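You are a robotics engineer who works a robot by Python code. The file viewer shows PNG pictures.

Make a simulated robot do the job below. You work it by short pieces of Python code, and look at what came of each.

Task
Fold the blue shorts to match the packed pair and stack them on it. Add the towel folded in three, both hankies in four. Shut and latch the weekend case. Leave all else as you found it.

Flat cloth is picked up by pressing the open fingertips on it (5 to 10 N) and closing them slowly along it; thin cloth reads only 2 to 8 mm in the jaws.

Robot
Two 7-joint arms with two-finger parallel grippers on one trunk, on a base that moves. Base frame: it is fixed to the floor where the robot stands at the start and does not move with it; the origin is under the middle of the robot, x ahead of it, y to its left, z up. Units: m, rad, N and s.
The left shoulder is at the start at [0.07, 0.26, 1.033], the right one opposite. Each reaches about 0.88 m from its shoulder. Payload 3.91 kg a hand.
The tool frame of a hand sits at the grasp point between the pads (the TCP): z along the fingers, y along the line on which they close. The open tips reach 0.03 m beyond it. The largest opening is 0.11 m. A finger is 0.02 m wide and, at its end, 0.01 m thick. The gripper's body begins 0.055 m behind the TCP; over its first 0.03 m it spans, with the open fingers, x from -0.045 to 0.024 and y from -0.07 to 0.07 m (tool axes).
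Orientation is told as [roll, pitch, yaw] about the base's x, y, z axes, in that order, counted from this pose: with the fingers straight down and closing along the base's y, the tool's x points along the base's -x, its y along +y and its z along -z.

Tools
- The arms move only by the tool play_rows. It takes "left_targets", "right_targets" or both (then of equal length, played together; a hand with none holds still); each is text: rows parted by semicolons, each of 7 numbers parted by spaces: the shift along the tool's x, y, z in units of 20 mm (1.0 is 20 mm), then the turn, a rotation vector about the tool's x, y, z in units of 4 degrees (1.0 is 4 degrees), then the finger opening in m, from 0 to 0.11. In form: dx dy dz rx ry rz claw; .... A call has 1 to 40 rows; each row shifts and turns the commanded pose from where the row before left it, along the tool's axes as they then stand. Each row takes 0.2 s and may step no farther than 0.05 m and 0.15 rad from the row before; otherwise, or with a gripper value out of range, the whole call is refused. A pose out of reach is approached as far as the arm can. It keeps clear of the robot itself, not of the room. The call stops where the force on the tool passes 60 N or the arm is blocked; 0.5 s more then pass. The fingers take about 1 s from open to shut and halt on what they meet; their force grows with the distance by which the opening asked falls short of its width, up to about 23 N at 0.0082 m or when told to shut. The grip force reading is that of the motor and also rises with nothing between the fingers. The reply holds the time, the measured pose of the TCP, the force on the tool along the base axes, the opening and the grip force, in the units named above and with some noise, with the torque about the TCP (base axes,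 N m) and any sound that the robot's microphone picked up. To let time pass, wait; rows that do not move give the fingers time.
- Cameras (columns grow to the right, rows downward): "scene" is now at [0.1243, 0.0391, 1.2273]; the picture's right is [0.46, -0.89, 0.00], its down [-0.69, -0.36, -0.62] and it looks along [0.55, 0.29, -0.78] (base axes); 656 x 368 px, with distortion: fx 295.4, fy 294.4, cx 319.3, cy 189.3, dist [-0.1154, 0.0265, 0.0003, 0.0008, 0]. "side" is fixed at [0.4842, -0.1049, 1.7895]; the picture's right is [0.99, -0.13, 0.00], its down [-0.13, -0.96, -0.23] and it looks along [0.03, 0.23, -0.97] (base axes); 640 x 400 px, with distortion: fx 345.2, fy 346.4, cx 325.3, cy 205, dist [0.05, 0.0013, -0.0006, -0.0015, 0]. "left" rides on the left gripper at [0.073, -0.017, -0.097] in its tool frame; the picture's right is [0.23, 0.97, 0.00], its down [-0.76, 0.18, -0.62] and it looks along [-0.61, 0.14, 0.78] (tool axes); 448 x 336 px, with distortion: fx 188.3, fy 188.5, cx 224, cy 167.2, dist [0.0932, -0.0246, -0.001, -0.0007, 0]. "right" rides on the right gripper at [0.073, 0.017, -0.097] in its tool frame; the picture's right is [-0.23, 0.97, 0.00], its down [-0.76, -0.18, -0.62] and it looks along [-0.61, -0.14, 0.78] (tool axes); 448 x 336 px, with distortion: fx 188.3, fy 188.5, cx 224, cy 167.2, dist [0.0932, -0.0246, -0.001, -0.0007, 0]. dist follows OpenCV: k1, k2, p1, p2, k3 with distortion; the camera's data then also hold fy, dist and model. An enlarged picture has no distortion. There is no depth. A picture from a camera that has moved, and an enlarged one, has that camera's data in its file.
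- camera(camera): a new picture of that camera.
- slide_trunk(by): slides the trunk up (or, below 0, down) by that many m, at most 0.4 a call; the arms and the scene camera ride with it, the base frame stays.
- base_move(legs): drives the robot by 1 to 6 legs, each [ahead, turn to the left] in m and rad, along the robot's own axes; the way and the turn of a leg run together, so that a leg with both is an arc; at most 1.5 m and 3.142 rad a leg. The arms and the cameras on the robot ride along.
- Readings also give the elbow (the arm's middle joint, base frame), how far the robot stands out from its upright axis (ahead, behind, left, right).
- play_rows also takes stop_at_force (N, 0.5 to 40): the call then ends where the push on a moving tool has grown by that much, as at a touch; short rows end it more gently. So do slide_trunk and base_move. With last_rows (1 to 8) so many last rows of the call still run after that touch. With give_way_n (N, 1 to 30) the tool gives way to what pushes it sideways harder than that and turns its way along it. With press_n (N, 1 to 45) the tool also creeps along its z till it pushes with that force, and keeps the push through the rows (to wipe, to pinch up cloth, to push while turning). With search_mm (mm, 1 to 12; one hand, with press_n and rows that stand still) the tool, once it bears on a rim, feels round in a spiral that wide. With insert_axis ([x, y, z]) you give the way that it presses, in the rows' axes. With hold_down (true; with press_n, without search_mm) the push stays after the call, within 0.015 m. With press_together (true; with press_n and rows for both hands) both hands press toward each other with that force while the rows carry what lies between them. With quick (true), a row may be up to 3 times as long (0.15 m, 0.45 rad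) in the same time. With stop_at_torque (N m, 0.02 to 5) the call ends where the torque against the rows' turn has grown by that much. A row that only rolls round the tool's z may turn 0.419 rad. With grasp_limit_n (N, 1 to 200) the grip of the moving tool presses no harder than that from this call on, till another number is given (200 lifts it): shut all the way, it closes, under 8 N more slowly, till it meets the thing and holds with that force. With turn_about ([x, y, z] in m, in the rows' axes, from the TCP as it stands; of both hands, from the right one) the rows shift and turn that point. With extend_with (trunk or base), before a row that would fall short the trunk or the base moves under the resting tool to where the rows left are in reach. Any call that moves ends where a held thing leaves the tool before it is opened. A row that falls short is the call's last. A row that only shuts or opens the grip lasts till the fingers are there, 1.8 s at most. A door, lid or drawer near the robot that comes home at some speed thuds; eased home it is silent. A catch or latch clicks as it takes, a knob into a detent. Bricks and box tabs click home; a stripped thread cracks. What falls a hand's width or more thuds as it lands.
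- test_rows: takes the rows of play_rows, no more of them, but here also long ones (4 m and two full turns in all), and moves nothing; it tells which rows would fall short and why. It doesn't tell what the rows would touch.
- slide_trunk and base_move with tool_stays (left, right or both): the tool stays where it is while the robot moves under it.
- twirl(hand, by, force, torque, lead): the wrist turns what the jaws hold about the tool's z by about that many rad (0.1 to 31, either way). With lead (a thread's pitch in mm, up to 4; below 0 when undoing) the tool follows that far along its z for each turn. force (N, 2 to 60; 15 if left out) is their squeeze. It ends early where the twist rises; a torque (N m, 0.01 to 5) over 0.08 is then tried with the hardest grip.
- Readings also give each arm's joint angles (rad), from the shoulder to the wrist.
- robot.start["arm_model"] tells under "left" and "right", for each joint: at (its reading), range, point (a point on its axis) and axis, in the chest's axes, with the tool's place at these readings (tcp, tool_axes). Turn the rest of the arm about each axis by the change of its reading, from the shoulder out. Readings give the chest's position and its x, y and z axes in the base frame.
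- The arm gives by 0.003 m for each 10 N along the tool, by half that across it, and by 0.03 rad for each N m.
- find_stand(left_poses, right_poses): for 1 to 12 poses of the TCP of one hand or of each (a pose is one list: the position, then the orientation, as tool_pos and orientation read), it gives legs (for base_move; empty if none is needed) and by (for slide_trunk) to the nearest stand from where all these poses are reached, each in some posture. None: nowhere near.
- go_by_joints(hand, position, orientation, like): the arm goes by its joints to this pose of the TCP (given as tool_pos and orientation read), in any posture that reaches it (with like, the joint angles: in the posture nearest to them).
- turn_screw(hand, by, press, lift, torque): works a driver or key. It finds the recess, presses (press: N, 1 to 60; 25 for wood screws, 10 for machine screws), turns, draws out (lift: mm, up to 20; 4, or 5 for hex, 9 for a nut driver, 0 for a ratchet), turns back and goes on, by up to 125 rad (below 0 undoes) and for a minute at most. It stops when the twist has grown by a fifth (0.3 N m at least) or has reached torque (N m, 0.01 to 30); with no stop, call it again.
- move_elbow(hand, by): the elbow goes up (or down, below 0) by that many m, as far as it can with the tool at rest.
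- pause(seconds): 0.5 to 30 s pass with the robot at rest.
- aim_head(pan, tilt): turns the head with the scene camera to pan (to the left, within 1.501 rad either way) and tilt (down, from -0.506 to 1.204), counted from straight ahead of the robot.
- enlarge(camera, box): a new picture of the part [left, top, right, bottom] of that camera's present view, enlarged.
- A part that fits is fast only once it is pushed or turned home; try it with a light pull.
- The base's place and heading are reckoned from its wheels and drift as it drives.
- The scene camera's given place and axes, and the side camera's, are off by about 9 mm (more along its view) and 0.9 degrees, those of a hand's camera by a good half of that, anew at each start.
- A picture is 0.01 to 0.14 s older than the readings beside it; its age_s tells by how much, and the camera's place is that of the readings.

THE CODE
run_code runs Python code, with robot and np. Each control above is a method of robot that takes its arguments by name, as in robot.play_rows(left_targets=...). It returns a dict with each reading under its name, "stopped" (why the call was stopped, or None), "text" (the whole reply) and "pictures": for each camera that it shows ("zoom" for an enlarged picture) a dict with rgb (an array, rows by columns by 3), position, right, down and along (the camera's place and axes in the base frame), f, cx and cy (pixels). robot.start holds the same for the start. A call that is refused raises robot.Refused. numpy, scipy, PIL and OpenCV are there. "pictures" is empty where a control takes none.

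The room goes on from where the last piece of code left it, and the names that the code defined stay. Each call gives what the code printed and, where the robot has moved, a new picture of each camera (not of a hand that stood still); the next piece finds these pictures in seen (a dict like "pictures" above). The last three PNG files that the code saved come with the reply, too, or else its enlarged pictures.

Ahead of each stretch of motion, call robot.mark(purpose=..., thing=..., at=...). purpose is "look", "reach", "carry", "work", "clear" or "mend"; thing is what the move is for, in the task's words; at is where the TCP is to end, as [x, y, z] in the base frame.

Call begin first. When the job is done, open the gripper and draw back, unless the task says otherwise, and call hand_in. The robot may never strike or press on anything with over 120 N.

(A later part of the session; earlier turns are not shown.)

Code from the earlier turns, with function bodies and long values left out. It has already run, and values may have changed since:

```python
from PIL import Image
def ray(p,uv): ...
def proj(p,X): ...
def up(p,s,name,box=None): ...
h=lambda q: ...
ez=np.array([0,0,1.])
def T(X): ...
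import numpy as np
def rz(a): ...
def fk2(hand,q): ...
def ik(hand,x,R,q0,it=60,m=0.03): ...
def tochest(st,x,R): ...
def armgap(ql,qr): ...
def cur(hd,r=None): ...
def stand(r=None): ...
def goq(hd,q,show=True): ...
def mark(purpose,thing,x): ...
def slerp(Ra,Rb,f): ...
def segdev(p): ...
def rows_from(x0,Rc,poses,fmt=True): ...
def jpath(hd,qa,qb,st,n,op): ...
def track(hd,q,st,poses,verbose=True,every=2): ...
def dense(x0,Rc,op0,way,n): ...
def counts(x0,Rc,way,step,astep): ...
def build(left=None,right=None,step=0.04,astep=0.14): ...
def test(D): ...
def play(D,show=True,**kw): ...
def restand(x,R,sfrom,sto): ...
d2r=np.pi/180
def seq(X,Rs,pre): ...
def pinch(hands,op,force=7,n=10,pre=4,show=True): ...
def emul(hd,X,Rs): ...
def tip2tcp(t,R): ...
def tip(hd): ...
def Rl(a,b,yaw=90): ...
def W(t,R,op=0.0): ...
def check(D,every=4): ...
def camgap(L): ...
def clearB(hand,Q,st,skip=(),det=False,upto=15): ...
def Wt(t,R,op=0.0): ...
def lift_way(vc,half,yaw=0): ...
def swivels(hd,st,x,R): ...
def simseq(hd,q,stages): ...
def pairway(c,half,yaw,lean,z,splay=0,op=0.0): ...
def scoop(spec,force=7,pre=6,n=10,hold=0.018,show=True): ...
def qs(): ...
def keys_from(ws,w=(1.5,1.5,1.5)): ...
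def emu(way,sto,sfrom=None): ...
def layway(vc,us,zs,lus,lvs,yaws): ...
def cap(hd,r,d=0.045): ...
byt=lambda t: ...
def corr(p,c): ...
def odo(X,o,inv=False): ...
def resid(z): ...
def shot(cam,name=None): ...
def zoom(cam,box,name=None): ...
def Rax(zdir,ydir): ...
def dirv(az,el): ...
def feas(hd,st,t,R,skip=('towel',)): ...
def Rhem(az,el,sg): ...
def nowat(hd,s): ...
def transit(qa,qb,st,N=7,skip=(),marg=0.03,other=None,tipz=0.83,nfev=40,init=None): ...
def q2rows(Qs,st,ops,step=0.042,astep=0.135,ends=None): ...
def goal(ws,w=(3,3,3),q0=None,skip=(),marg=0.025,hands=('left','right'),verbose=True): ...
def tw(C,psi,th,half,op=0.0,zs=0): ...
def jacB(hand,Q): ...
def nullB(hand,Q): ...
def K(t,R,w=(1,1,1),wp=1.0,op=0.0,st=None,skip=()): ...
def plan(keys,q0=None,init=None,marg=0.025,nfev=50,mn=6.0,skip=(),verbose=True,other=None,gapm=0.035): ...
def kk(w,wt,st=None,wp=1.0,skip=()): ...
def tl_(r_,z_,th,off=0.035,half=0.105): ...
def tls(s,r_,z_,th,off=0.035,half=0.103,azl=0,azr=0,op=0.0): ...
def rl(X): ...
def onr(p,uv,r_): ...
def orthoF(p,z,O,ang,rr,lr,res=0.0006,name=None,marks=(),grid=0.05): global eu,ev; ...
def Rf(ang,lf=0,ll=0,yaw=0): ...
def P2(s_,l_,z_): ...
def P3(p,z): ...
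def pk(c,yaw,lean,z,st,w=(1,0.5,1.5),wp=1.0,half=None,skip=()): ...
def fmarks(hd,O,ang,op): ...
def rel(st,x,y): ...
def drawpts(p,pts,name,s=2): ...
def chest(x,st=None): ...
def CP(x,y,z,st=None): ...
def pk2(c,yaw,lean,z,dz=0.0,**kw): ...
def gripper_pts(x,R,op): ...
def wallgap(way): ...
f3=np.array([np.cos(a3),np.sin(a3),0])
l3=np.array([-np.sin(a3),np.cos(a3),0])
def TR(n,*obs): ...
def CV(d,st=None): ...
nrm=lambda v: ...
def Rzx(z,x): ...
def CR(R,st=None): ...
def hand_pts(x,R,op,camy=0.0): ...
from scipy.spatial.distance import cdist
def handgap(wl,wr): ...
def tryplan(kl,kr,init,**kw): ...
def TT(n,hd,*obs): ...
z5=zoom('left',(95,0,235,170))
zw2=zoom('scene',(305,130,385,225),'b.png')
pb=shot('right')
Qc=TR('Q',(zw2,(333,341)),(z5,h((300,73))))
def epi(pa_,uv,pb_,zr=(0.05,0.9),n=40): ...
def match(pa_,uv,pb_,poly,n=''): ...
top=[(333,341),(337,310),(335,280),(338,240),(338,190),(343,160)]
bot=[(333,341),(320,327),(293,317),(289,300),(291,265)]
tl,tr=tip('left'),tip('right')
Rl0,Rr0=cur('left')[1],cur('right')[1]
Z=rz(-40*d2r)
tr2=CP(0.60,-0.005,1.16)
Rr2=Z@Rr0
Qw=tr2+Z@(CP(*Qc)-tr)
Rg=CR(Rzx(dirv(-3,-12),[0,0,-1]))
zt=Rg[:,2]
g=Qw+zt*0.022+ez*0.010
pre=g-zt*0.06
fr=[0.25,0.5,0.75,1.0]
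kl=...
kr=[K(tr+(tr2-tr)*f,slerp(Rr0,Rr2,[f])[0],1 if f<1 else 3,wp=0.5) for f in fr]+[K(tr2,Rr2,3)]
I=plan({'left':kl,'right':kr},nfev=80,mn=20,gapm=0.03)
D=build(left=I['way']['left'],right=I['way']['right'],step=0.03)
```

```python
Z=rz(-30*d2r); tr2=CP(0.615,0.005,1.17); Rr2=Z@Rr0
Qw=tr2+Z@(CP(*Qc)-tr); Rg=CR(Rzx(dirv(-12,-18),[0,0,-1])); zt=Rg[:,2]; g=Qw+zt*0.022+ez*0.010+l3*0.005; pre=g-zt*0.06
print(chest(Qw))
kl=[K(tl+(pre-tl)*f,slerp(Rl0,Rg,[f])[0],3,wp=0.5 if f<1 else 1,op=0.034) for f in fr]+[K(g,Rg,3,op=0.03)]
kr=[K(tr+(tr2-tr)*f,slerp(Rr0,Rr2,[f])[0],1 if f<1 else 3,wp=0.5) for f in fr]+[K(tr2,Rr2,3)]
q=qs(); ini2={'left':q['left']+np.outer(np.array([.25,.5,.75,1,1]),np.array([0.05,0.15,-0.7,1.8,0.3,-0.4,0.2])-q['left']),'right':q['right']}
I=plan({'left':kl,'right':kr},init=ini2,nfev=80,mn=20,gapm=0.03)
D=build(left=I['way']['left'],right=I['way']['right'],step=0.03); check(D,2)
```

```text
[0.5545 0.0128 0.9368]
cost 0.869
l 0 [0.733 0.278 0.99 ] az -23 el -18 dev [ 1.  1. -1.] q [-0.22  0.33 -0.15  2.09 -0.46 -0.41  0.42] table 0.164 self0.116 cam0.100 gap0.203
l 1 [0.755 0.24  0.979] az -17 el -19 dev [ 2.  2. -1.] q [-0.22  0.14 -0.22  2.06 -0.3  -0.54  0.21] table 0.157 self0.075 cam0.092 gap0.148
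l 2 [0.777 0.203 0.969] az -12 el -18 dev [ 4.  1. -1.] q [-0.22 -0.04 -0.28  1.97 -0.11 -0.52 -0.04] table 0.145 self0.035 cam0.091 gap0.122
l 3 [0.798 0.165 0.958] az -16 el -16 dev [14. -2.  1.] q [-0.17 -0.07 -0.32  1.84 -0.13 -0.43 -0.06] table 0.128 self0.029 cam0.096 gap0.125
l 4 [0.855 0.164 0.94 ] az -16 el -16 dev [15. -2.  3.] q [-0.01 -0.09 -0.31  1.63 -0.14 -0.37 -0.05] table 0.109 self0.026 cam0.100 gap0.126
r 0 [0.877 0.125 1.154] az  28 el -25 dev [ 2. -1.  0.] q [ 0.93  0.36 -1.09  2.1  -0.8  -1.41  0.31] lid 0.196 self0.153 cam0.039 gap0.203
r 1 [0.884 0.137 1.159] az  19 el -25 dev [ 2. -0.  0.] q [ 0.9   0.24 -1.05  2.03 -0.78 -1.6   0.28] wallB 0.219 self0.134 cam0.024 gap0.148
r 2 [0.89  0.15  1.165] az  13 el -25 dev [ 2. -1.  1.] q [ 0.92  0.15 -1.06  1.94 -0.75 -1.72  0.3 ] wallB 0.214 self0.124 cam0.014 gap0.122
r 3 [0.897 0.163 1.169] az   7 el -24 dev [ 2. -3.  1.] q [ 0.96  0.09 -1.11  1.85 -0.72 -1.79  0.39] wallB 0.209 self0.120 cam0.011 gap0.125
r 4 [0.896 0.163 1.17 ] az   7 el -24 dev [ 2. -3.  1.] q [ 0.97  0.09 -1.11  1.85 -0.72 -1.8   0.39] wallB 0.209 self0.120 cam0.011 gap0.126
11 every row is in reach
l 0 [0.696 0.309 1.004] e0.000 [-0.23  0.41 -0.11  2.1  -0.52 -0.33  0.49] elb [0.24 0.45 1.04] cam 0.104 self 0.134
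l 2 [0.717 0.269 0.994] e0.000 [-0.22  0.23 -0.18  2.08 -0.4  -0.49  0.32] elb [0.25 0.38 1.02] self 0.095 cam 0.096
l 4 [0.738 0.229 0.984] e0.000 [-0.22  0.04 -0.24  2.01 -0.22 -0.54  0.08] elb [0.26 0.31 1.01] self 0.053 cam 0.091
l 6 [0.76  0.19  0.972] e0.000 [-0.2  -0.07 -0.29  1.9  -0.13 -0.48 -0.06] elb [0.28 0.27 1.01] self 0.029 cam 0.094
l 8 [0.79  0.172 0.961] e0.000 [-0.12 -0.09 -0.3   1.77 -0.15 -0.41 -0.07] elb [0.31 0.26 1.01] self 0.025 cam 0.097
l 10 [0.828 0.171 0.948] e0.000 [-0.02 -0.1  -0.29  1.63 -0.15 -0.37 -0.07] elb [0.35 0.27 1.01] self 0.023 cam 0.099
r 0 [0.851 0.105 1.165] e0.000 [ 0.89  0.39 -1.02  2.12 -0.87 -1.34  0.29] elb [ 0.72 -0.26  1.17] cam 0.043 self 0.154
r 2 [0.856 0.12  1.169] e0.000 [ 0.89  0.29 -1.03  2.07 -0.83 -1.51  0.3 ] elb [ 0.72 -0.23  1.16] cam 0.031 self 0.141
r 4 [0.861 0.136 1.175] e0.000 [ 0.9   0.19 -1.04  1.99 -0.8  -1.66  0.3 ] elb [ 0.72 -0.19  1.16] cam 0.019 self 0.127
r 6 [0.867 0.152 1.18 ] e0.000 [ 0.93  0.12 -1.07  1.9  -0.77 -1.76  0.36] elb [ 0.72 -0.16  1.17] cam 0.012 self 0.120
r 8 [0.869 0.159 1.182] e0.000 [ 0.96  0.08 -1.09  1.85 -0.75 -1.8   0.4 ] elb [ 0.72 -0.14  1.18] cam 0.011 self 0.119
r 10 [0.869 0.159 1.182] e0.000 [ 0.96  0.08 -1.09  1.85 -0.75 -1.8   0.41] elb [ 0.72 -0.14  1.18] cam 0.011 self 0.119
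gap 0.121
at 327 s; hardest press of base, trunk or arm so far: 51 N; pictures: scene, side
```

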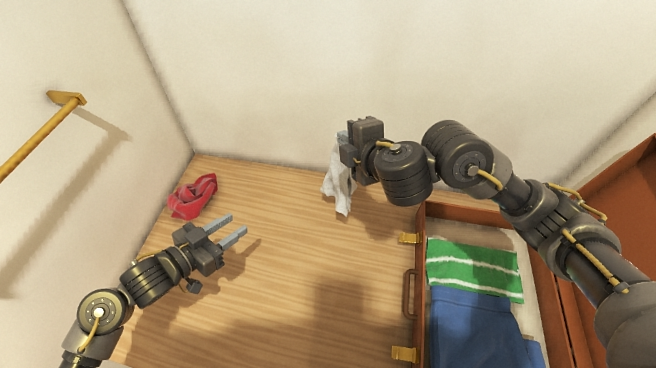

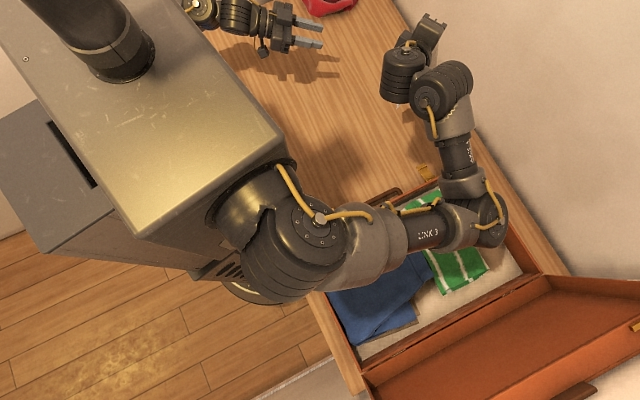

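```python
D=build(right=I['way']['right'][:4],step=0.025)
mark('work','white hanky',I['way']['right'][3][0]); play(D)
z5=zoom('left',(120,0,300,170)); up(z5,2,'a.png'); zw2=zoom('scene',(285,130,365,225),'b.png')
```

```text
t 329.0 stopped: None stand [0.293 0.041 0.19  1.383]
  l [0.6846 0.329  1.0087] lean [ 71. -58.] yaw-28 open 0.0402 grip 0.1 F [-0.5 -0.6 -0.3] q [-0.25  0.49 -0.08  2.1  -0.56 -0.25  0.54] cam 0.107
  r [0.8693 0.1603 1.1816] lean [66. 16.] yaw82 open 0.0018 grip 22.5 F [ 0.2  0.3 -0.4] q [ 0.98  0.1  -1.14  1.85 -0.66 -1.79  0.36] cam 0.011
   > right joints allow a turn about the tool's z of: [3.491, -0.175]
   > hardest press of base, trunk or arm so far: 51 N
(qa, qb, st, N=7, skip=(), marg=0.03, other=None, tipz=0.83, nfev=40, init=None)
at 330 s; hardest press of base, trunk or arm so far: 51 N; pictures: scene, right, side, a.png, b.png
```

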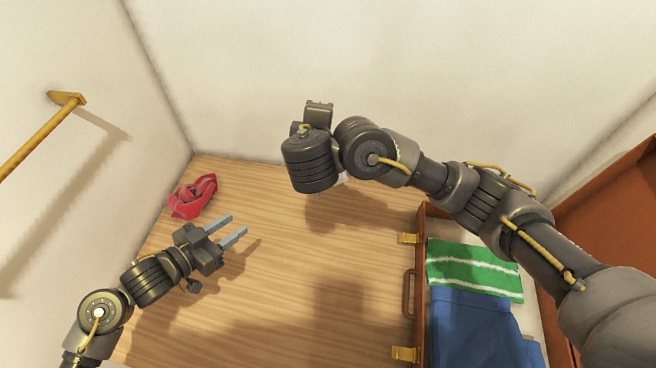

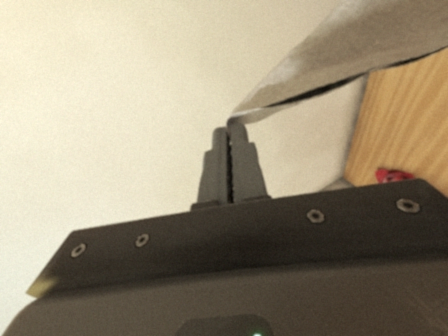

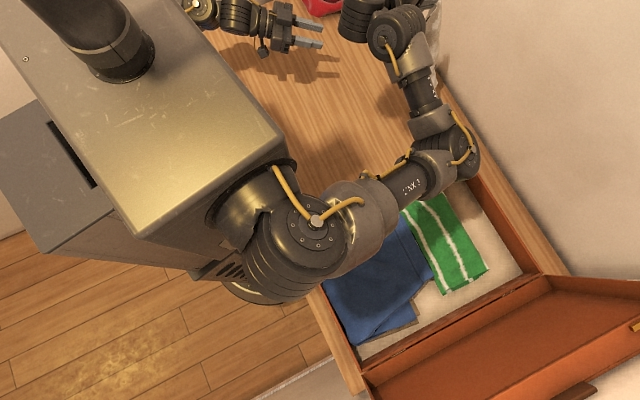

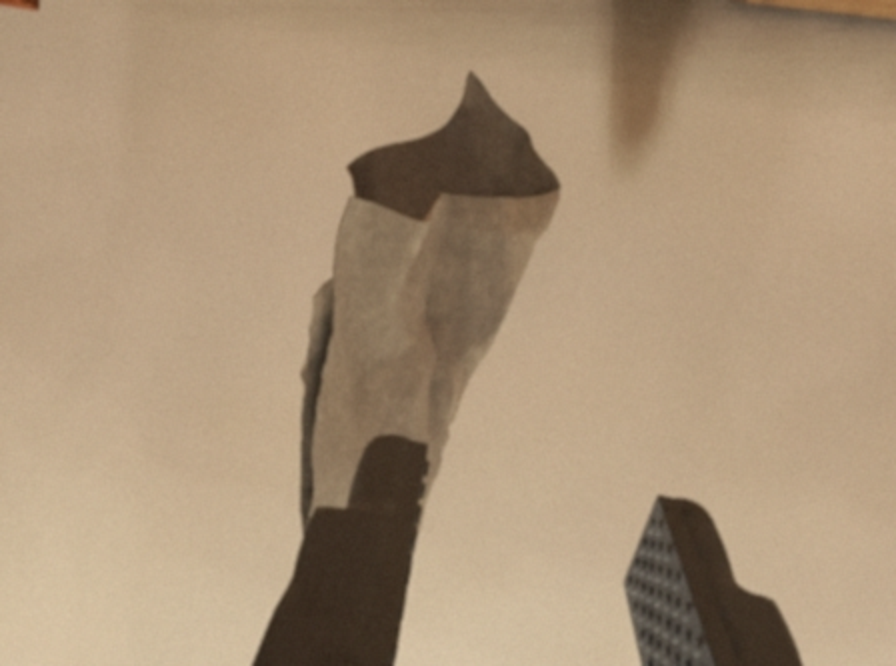

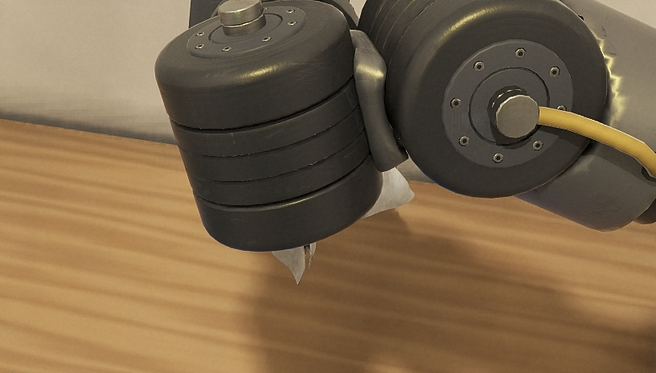

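```python
Qc=TR('Q',(zw2,(297,284)),(z5,h((351,197)))); Qs=TR('Qs',(zw2,(273,254)),(z5,h((442,193))))
Qw=CP(*Qc); Rg=CR(Rzx(dirv(-8,-16),[0,0,-1])); zt=Rg[:,2]; g=Qw+zt*0.022+ez*0.010+l3*0.006; pre=g-zt*0.065
st=stand()
for q0_ in ([0.1,0.15,-0.9,1.8,0.6,-0.4,0.2],[0.25,0.25,-1.2,1.8,0.9,-0.5,0.3]):
    q_,e=ik('left',*tochest(st,*W(pre,Rg)[:2]),np.array(q0_),m=0.05); d=clearB('left',q_[None],st,det=True)
    print(q_.round(2),e,{k:v[0].round(3) for k,v in d.items() if v[0]<0.13},armgap(q_,qs()['right']))
    Qp=qs()['left']+np.outer(np.linspace(0,1,7),q_-qs()['left'])
    print([chest(rz(st[2])@(fk2('left',a)[0]+0.03*fk2('left',a)[1][:,2])+[st[0],st[1],st[3]]).round(3) for a in Qp])
```

```text
Q [0.563 0.016 0.933] [0.0055 0.0055]
Qs [0.594 0.033 0.922] [0.0044 0.0044]
[ 0.02  0.05 -0.93  1.74  0.82 -0.41 -0.07] 7.709214459515915e-07 {'table': np.float64(0.106), 'self': np.float64(0.046), 'cam': np.float64(0.097)} 0.12848605715738304
[array([0.461, 0.19 , 1.   ]), array([0.49 , 0.165, 0.996]), array([0.512, 0.141, 0.988]), array([0.527, 0.115, 0.979]), array([0.533, 0.086, 0.968]), array([0.531, 0.057, 0.96 ]), array([0.522, 0.028, 0.955])]
[ 0.19  0.15 -1.22  1.71  1.06 -0.51  0.06] 0.00010181149218237722 {'table': np.float64(0.106), 'self': np.float64(0.064), 'cam': np.float64(0.092)} 0.1284678383125612
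[array([0.461, 0.19 , 1.   ]), array([0.496, 0.16 , 0.998]), array([0.521, 0.13 , 0.99 ]), array([0.535, 0.1  , 0.98 ]), array([0.539, 0.072, 0.97 ]), array([0.534, 0.047, 0.961]), array([0.522, 0.028, 0.955])]
at 330 s; hardest press of base, trunk or arm so far: 51 N; pictures: none, as the robot has not moved
```

```python
q_,e=ik('left',*tochest(st,*W(pre,Rg)[:2]),np.array([0.12,0.12,-1.05,1.75,0.9,-0.45,0.0]),m=0.05); print(q_.round(2))
mark('reach','white hanky',W(g,Rg)[0]); goq('left',q_)
shot('left'); z5=zoom('left',(140,0,320,170)); up(z5,2,'a.png'); zw2=zoom('scene',(285,160,365,235),'b.png')
```

```text
[ 0.09  0.1  -1.05  1.72  0.92 -0.45 -0.01]
t 332.2 stopped: None stand [0.293 0.042 0.19  1.383]
  l [0.7717 0.1657 0.9642] lean [74. 10.] yaw3 open 0.0402 grip 0.0 F [-0.4 -0.4 -0.1] q [ 0.07  0.08 -1.02  1.73  0.9  -0.44 -0.04] self 0.052
  r [0.8696 0.1609 1.1813] lean [66. 16.] yaw82 open 0.0018 grip 23.3 F [ 0.2  0.2 -0.3] q [ 0.98  0.1  -1.14  1.85 -0.66 -1.79  0.36] cam 0.011
   > hardest press of base, trunk or arm so far: 51 N
at 332 s; hardest press of base, trunk or arm so far: 51 N; pictures: scene, left, side, a.png, b.png
```

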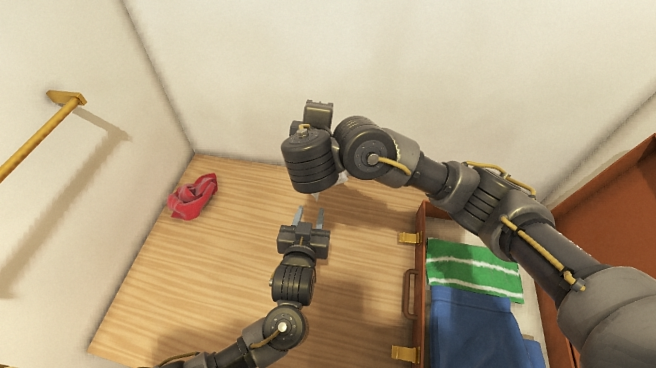

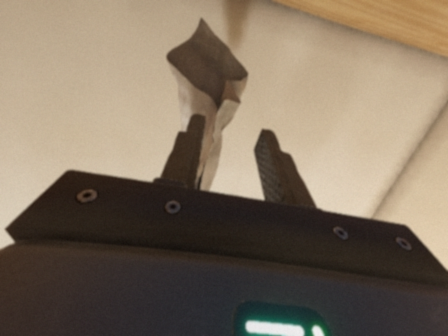

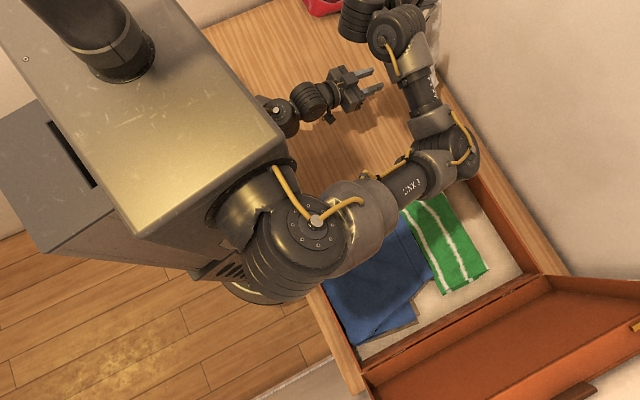

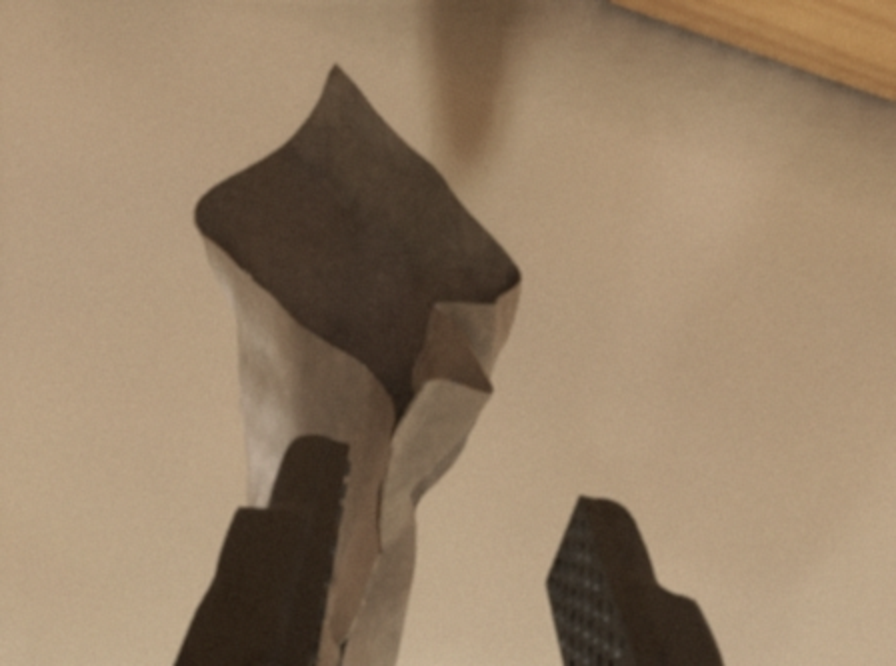

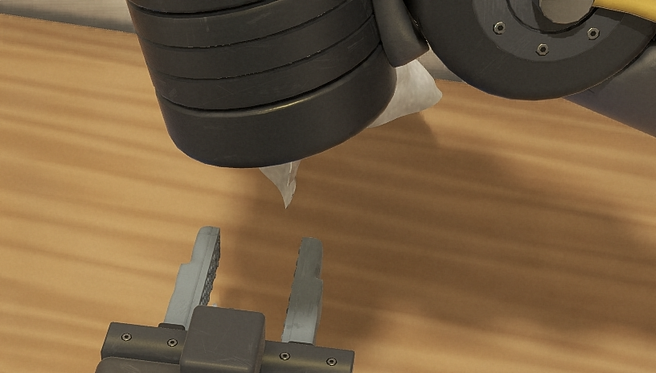

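```python
Qw=TT('Q','left',(z5,h((430,378))),(zw2,(286,208)))
TT('Qs','left',(z5,h((492,391))),(zw2,(258,168)))
for uv in [(380,550),(392,430),(343,645)]: TT('C4?','left',(z5,h(uv)),(zw2,(295,190)))
zz=zoom('left',(195,85,255,165)); a=zz['rgb'].astype(float)/255; Image.fromarray((255*np.clip((a-0.1)*1.9,0,1)).astype('u1')).resize((896,666),Image.BICUBIC).save('a.png'); zw4=zoom('scene',(300,182,334,208),'b.png')
```

```text
Q tool [ 0.0112 -0.0073  0.0431] chest [0.559 0.015 0.933] [0.0005 0.0005]
Qs tool [0.0043 0.0109 0.0652] chest [0.584 0.03  0.934] [0.0001 0.0001]
C4? tool [-0.0207 -0.0127  0.0208] chest [0.546 0.011 0.97 ] [0.0021 0.0021]
C4? tool [-0.0022 -0.0124  0.0427] chest [0.561 0.009 0.946] [0.0001 0.0001]
C4? tool [-0.0355 -0.0159  0.0035] chest [0.533 0.01  0.989] [0.0009 0.0009]
at 332 s; hardest press of base, trunk or arm so far: 51 N; pictures: a.png, b.png
```

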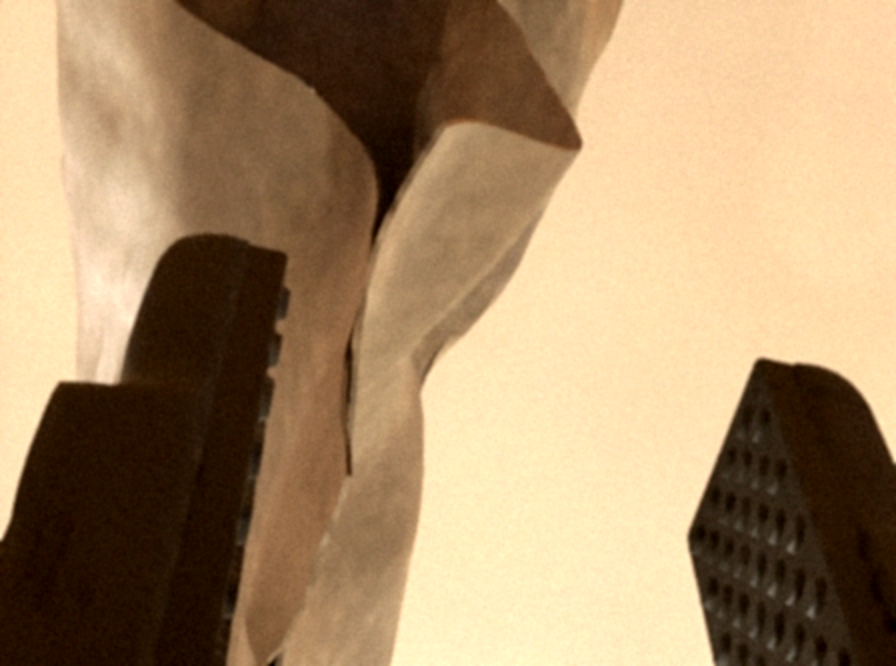

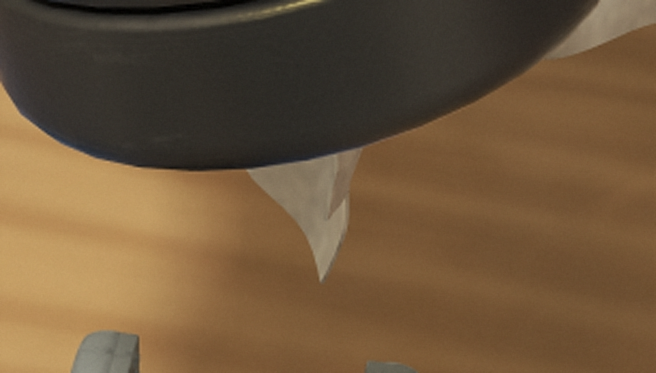

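```python
import inspect
pl=shot('left'); ps=shot('scene'); pr=shot('right')
up(pl,2,'a.png'); up(ps,2,'b.png'); up(pr,2,'c.png')
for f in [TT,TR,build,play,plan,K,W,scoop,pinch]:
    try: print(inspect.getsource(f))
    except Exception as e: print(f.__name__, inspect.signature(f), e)
```

```text
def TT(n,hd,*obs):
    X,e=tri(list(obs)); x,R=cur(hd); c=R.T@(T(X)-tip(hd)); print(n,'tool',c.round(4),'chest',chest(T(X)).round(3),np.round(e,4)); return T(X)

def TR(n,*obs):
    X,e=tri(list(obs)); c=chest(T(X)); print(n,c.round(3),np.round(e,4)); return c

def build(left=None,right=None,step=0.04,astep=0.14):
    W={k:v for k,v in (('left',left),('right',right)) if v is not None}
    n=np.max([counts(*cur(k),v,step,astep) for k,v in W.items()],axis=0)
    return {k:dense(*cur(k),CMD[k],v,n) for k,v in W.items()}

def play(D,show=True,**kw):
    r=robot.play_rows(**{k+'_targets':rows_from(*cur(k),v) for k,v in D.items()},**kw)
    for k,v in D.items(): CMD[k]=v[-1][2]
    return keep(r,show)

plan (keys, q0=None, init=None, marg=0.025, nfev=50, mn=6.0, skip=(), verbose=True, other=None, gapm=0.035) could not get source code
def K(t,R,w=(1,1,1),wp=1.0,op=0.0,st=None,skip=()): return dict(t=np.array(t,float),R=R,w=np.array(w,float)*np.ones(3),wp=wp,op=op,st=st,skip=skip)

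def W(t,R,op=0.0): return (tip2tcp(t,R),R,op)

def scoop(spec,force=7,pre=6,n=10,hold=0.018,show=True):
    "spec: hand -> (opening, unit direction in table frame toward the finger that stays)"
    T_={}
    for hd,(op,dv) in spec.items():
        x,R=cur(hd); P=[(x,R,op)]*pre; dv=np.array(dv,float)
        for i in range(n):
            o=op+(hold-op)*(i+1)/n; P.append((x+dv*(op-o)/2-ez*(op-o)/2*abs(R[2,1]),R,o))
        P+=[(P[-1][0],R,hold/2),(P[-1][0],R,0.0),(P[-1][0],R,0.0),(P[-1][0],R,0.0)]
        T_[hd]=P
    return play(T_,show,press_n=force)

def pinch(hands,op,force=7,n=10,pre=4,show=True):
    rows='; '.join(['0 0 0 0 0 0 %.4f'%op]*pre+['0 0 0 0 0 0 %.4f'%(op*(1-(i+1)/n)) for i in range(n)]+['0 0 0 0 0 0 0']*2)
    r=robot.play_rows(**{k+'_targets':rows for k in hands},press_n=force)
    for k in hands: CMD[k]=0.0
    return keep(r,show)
at 332 s; hardest press of base, trunk or arm so far: 51 N; pictures: a.png, b.png, c.png
```

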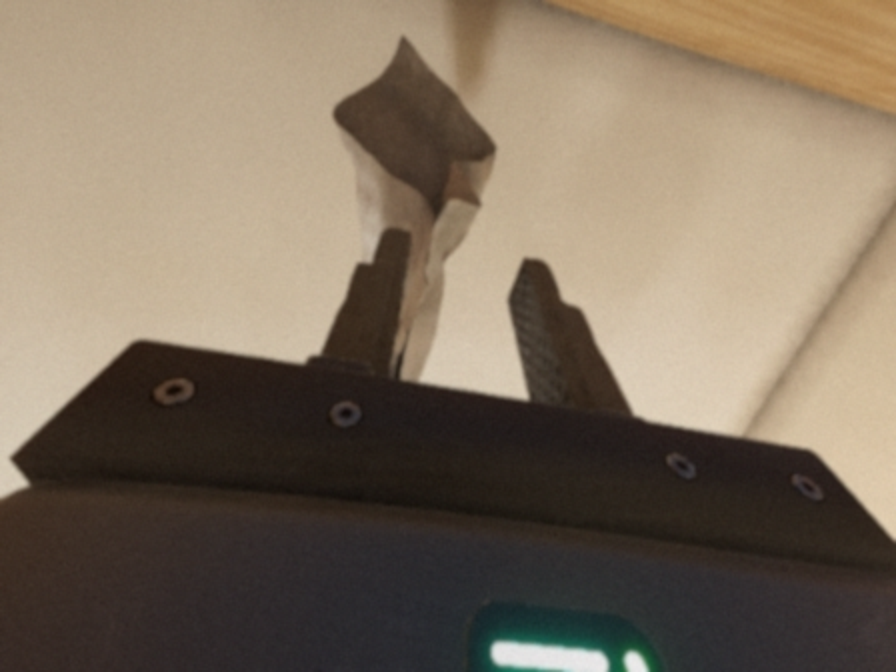

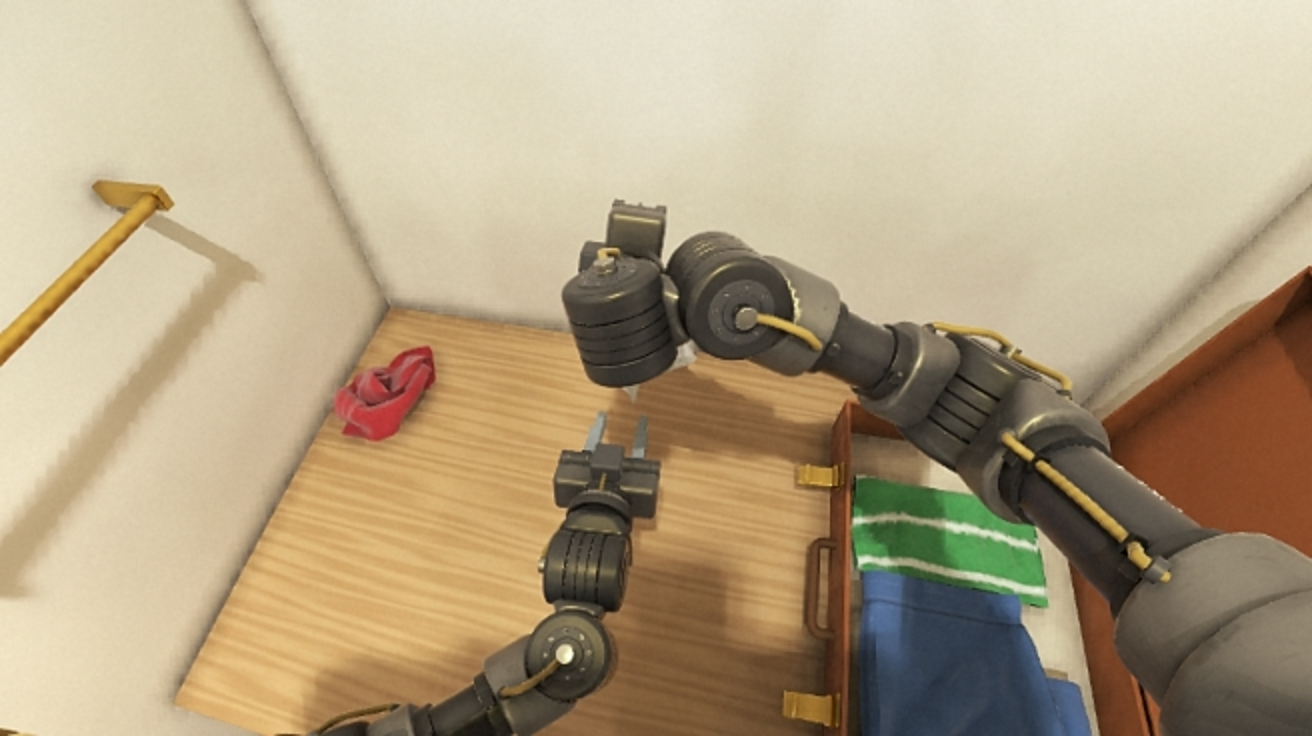

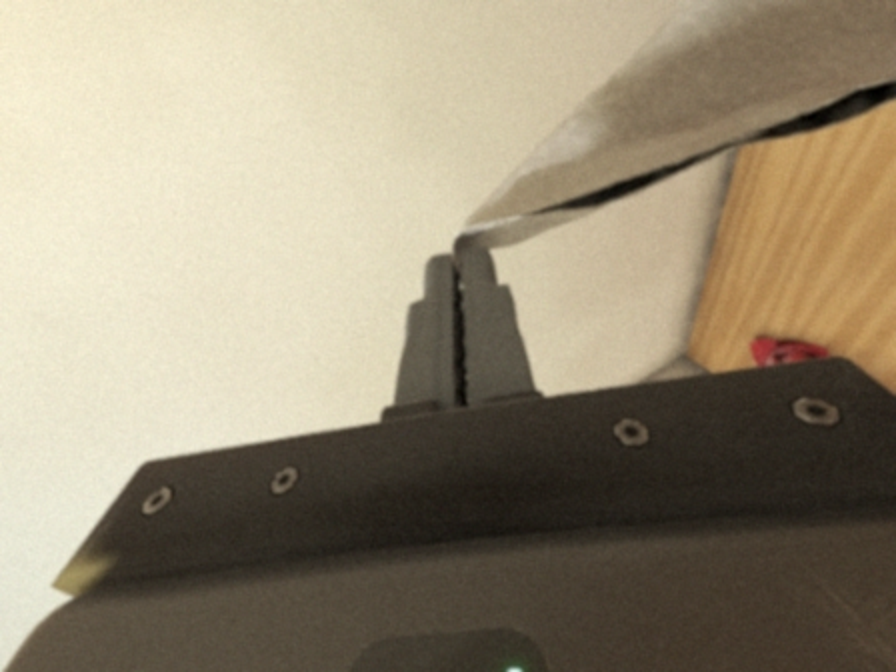

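```python
z1=zoom('left',[160,10,280,200],'a.png')
z2=zoom('left',[185,65,260,150],'b.png')
z3=zoom('scene',[280,160,360,230],'c.png')
print(cur('left'),tip('left'),cur('right'),tip('right'))
```

```text
(array([0.7717, 0.1657, 0.9642]), array([[-0.2748, -0.0511,  0.9601],
       [-0.0146,  0.9987,  0.0489],
       [-0.9614, -0.0006, -0.2752]])) [0.8005 0.1672 0.9559] (array([0.8696, 0.1609, 1.1813]), array([[ 0.0857, -0.4194,  0.9037],
       [-0.9912,  0.0559,  0.1199],
       [-0.1008, -0.9061, -0.4109]])) [0.8967 0.1645 1.169 ]
at 332 s; hardest press of base, trunk or arm so far: 51 N; pictures: a.png, b.png, c.png
```

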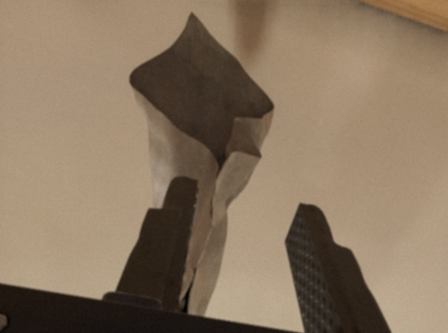

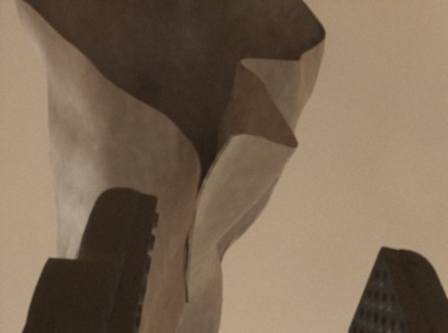

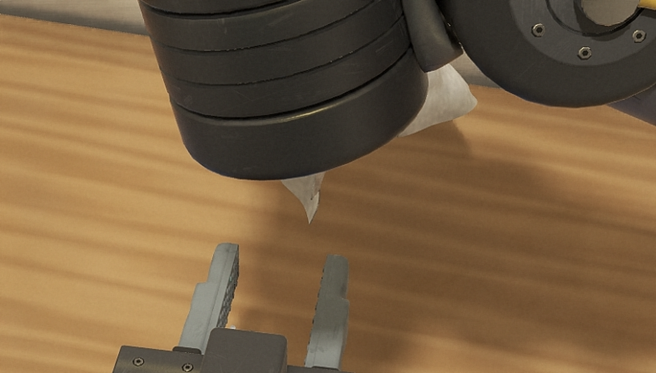

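```python
x,R=cur('left'); t0=tip('left')
t1=t0+R@np.array([0.007,-0.001,0.062])
D=build(left=[W(t1,R,0.04)],step=0.016)
print(check(D))
mark('reach','white hanky',tip2tcp(t1,R))
play(D)
pl=shot('left'); z1=zoom('left',[150,10,300,200],'a.png'); z3=zoom('scene',[280,150,360,230],'b.png')
```

```text
4 every row is in reach
l 0 [0.786 0.166 0.958] e0.000 [ 0.1   0.07 -1.    1.68  0.87 -0.43  0.01] elb [0.37 0.32 1.01] self 0.050 cam 0.096
l 3 [0.829 0.168 0.94 ] e0.000 [ 0.18  0.04 -0.97  1.5   0.78 -0.4   0.13] elb [0.4  0.32 1.01] self 0.042 cam 0.098
gap 0.129
True
t 333.7 stopped: None stand [0.293 0.042 0.19  1.383]
  l [0.8294 0.1683 0.9398] lean [74. 10.] yaw3 open 0.0402 grip 0.1 F [-0.4 -0.5 -0.1] q [ 0.18  0.03 -0.96  1.5   0.77 -0.4   0.12] self 0.041
  r [0.8694 0.161  1.1813] lean [66. 16.] yaw82 open 0.0018 grip 22.9 F [ 0.1  0.3 -0.1] q [ 0.98  0.1  -1.14  1.85 -0.66 -1.79  0.36] cam 0.011
   > left joints allow a turn about the tool's z of: [4.189, -1.396]
   > hardest press of base, trunk or arm so far: 51 N
at 334 s; hardest press of base, trunk or arm so far: 51 N; pictures: scene, left, side, a.png, b.png
```

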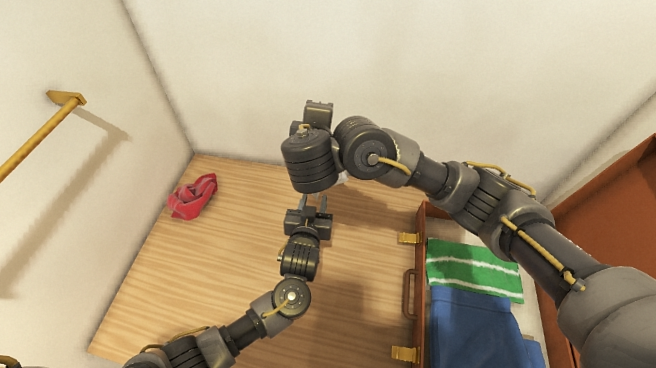

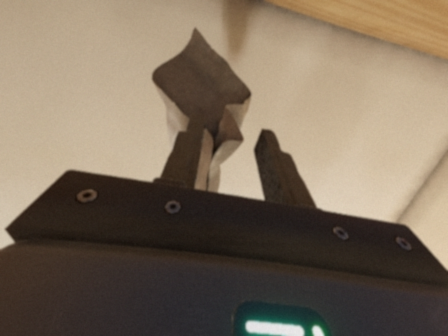

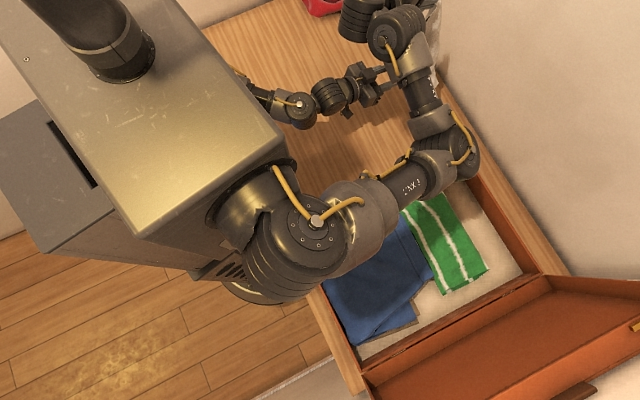

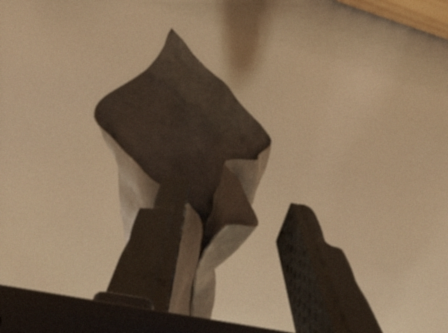

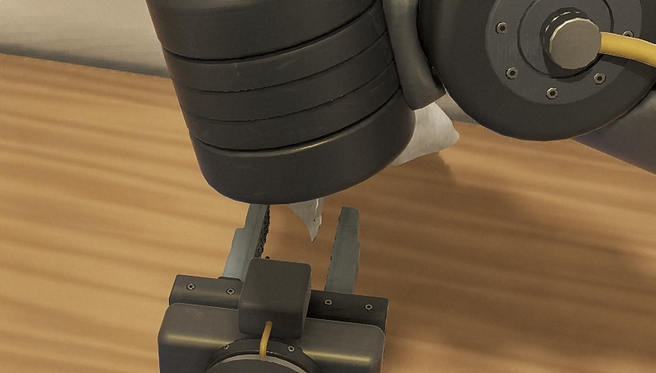

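```python
zz=zoom('left',[185,85,275,175],'a.png'); zz['rgb'].shape
im=np.clip(zz['rgb'].astype(float)*1.8,0,255).astype(np.uint8); Image.fromarray(im).resize((im.shape[1]*2,im.shape[0]*2),Image.LANCZOS).save('a.png')
print(im.shape)
im=np.clip(z2['rgb'].astype(float)*1.6,0,255).astype(np.uint8); Image.fromarray(im).resize((im.shape[1]*2,im.shape[0]*2),Image.LANCZOS).save('b.png')
zs=zoom('scene',[295,175,340,215],'c.png')
```

```text
(333, 448, 3)
at 334 s; hardest press of base, trunk or arm so far: 51 N; pictures: a.png, b.png, c.png
```

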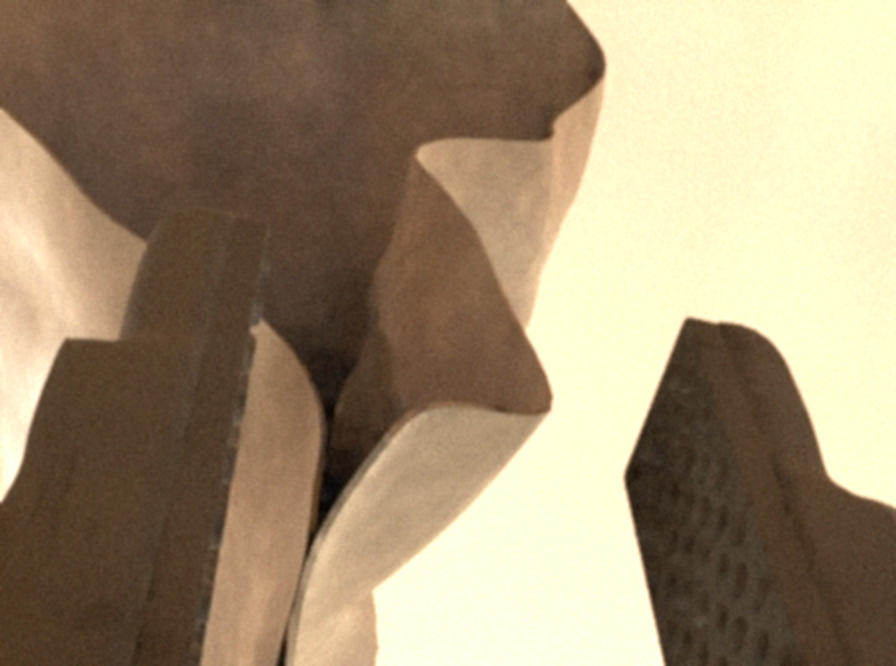

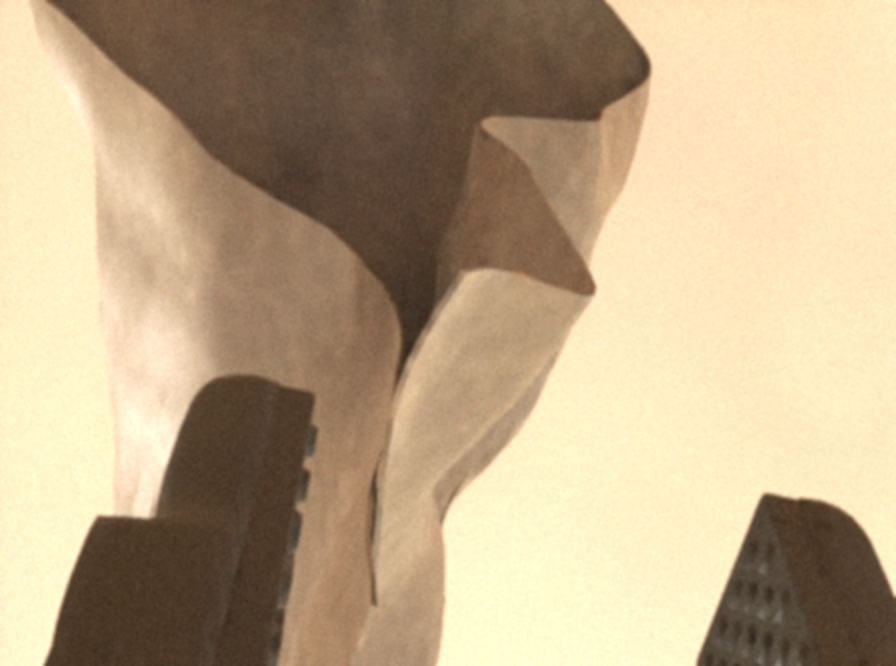

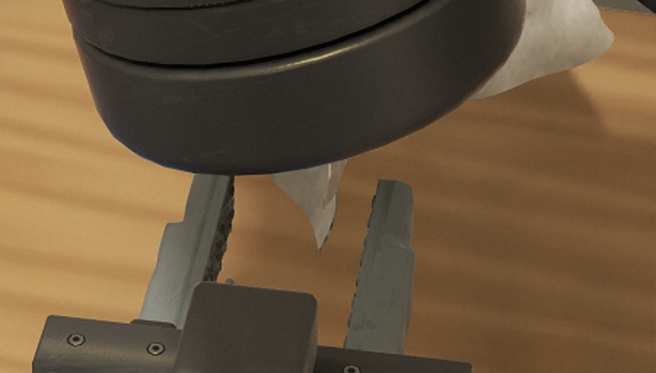

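```python
TT('Q','left',(zz,(425/2,408/2)),(z2,(467/2,270/2)))
TT('Q+scene','left',(zz,(425/2,408/2)),(z2,(467/2,270/2)),(zs,(320,250)))
TT('Q zz+scene','left',(zz,(425/2,408/2)),(zs,(320,250)))
TT('peak','left',(zz,(550/2,408/2)),(z2,(594/2,293/2)))
TT('next','left',(zz,(417/2,153/2)),(z2,(482/2,122/2)))
for a in [(398,330),(380,280),(330,230),(400,360)]:
    TT('other','left',(zz,(318/2,405/2)),(z2,(a[0]/2,a[1]/2)))
```

```text
Q tool [ 0.     -0.0047 -0.0096] chest [0.569 0.016 0.934] [0.0013 0.0013]
Q+scene tool [ 0.004  -0.0064 -0.0183] chest [0.56  0.015 0.933] [0.0022 0.0014 0.0016]
Q zz+scene tool [ 0.0051 -0.0062 -0.0175] chest [0.56  0.015 0.931] [0.0017 0.0017]
peak tool [-0.0039  0.0117  0.0034] chest [0.585 0.03  0.934] [0.0001 0.0001]
next tool [-0.0011 -0.0034  0.0604] chest [0.636 0.008 0.916] [0.0001 0.0001]
other tool [-0.0245 -0.0109  0.0293] chest [0.612 0.004 0.947] [0.0002 0.0002]
other tool [-0.0065 -0.0143 -0.0017] chest [0.577 0.005 0.938] [0.0013 0.0013]
other tool [ 0.0081 -0.0186 -0.0285] chest [0.547 0.005 0.932] [0.0041 0.0041]
other tool [-0.0392 -0.0088  0.0542] chest [0.64  0.002 0.954] [0.0006 0.0006]
at 334 s; hardest press of base, trunk or arm so far: 51 N; pictures: none, as the robot has not moved
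```

```python
x,R=cur('left')
mark('reach','white hanky',x)
x2=x+R@np.array([0.001,0.0,0.001])
D={'left':[(x2,R,0.03),(x2,R,0.02),(x2,R,0.01),(x2,R,0.0),(x2,R,0.0)]}
play(D)
zz=zoom('left',[160,20,290,190],'a.png');im=np.clip(zz['rgb'].astype(float)*1.6,0,255).astype(np.uint8); Image.fromarray(im).resize((im.shape[1]*2,im.shape[0]*2),Image.LANCZOS).save('a.png')
zs=zoom('scene',[285,160,355,220],'b.png')
```

```text
t 344.5 stopped: None stand [0.293 0.042 0.19  1.383]
  l [0.8305 0.1675 0.9382] lean [74. 10.] yaw3 open 0.0019 grip 3.2 F [-0.1 -0.4 -0.1] q [ 0.18  0.03 -0.95  1.49  0.76 -0.39  0.12] self 0.041
  r [0.8695 0.161  1.1813] lean [66. 16.] yaw82 open 0.0018 grip 22.9 F [ 0.4  0.2 -0.3] q [ 0.98  0.1  -1.14  1.85 -0.66 -1.79  0.36] cam 0.011
   > left joints allow a turn about the tool's z of: [4.189, -1.396]
   > hardest press of base, trunk or arm so far: 51 N
at 345 s; hardest press of base, trunk or arm so far: 51 N; pictures: scene, left, side, a.png, b.png
```

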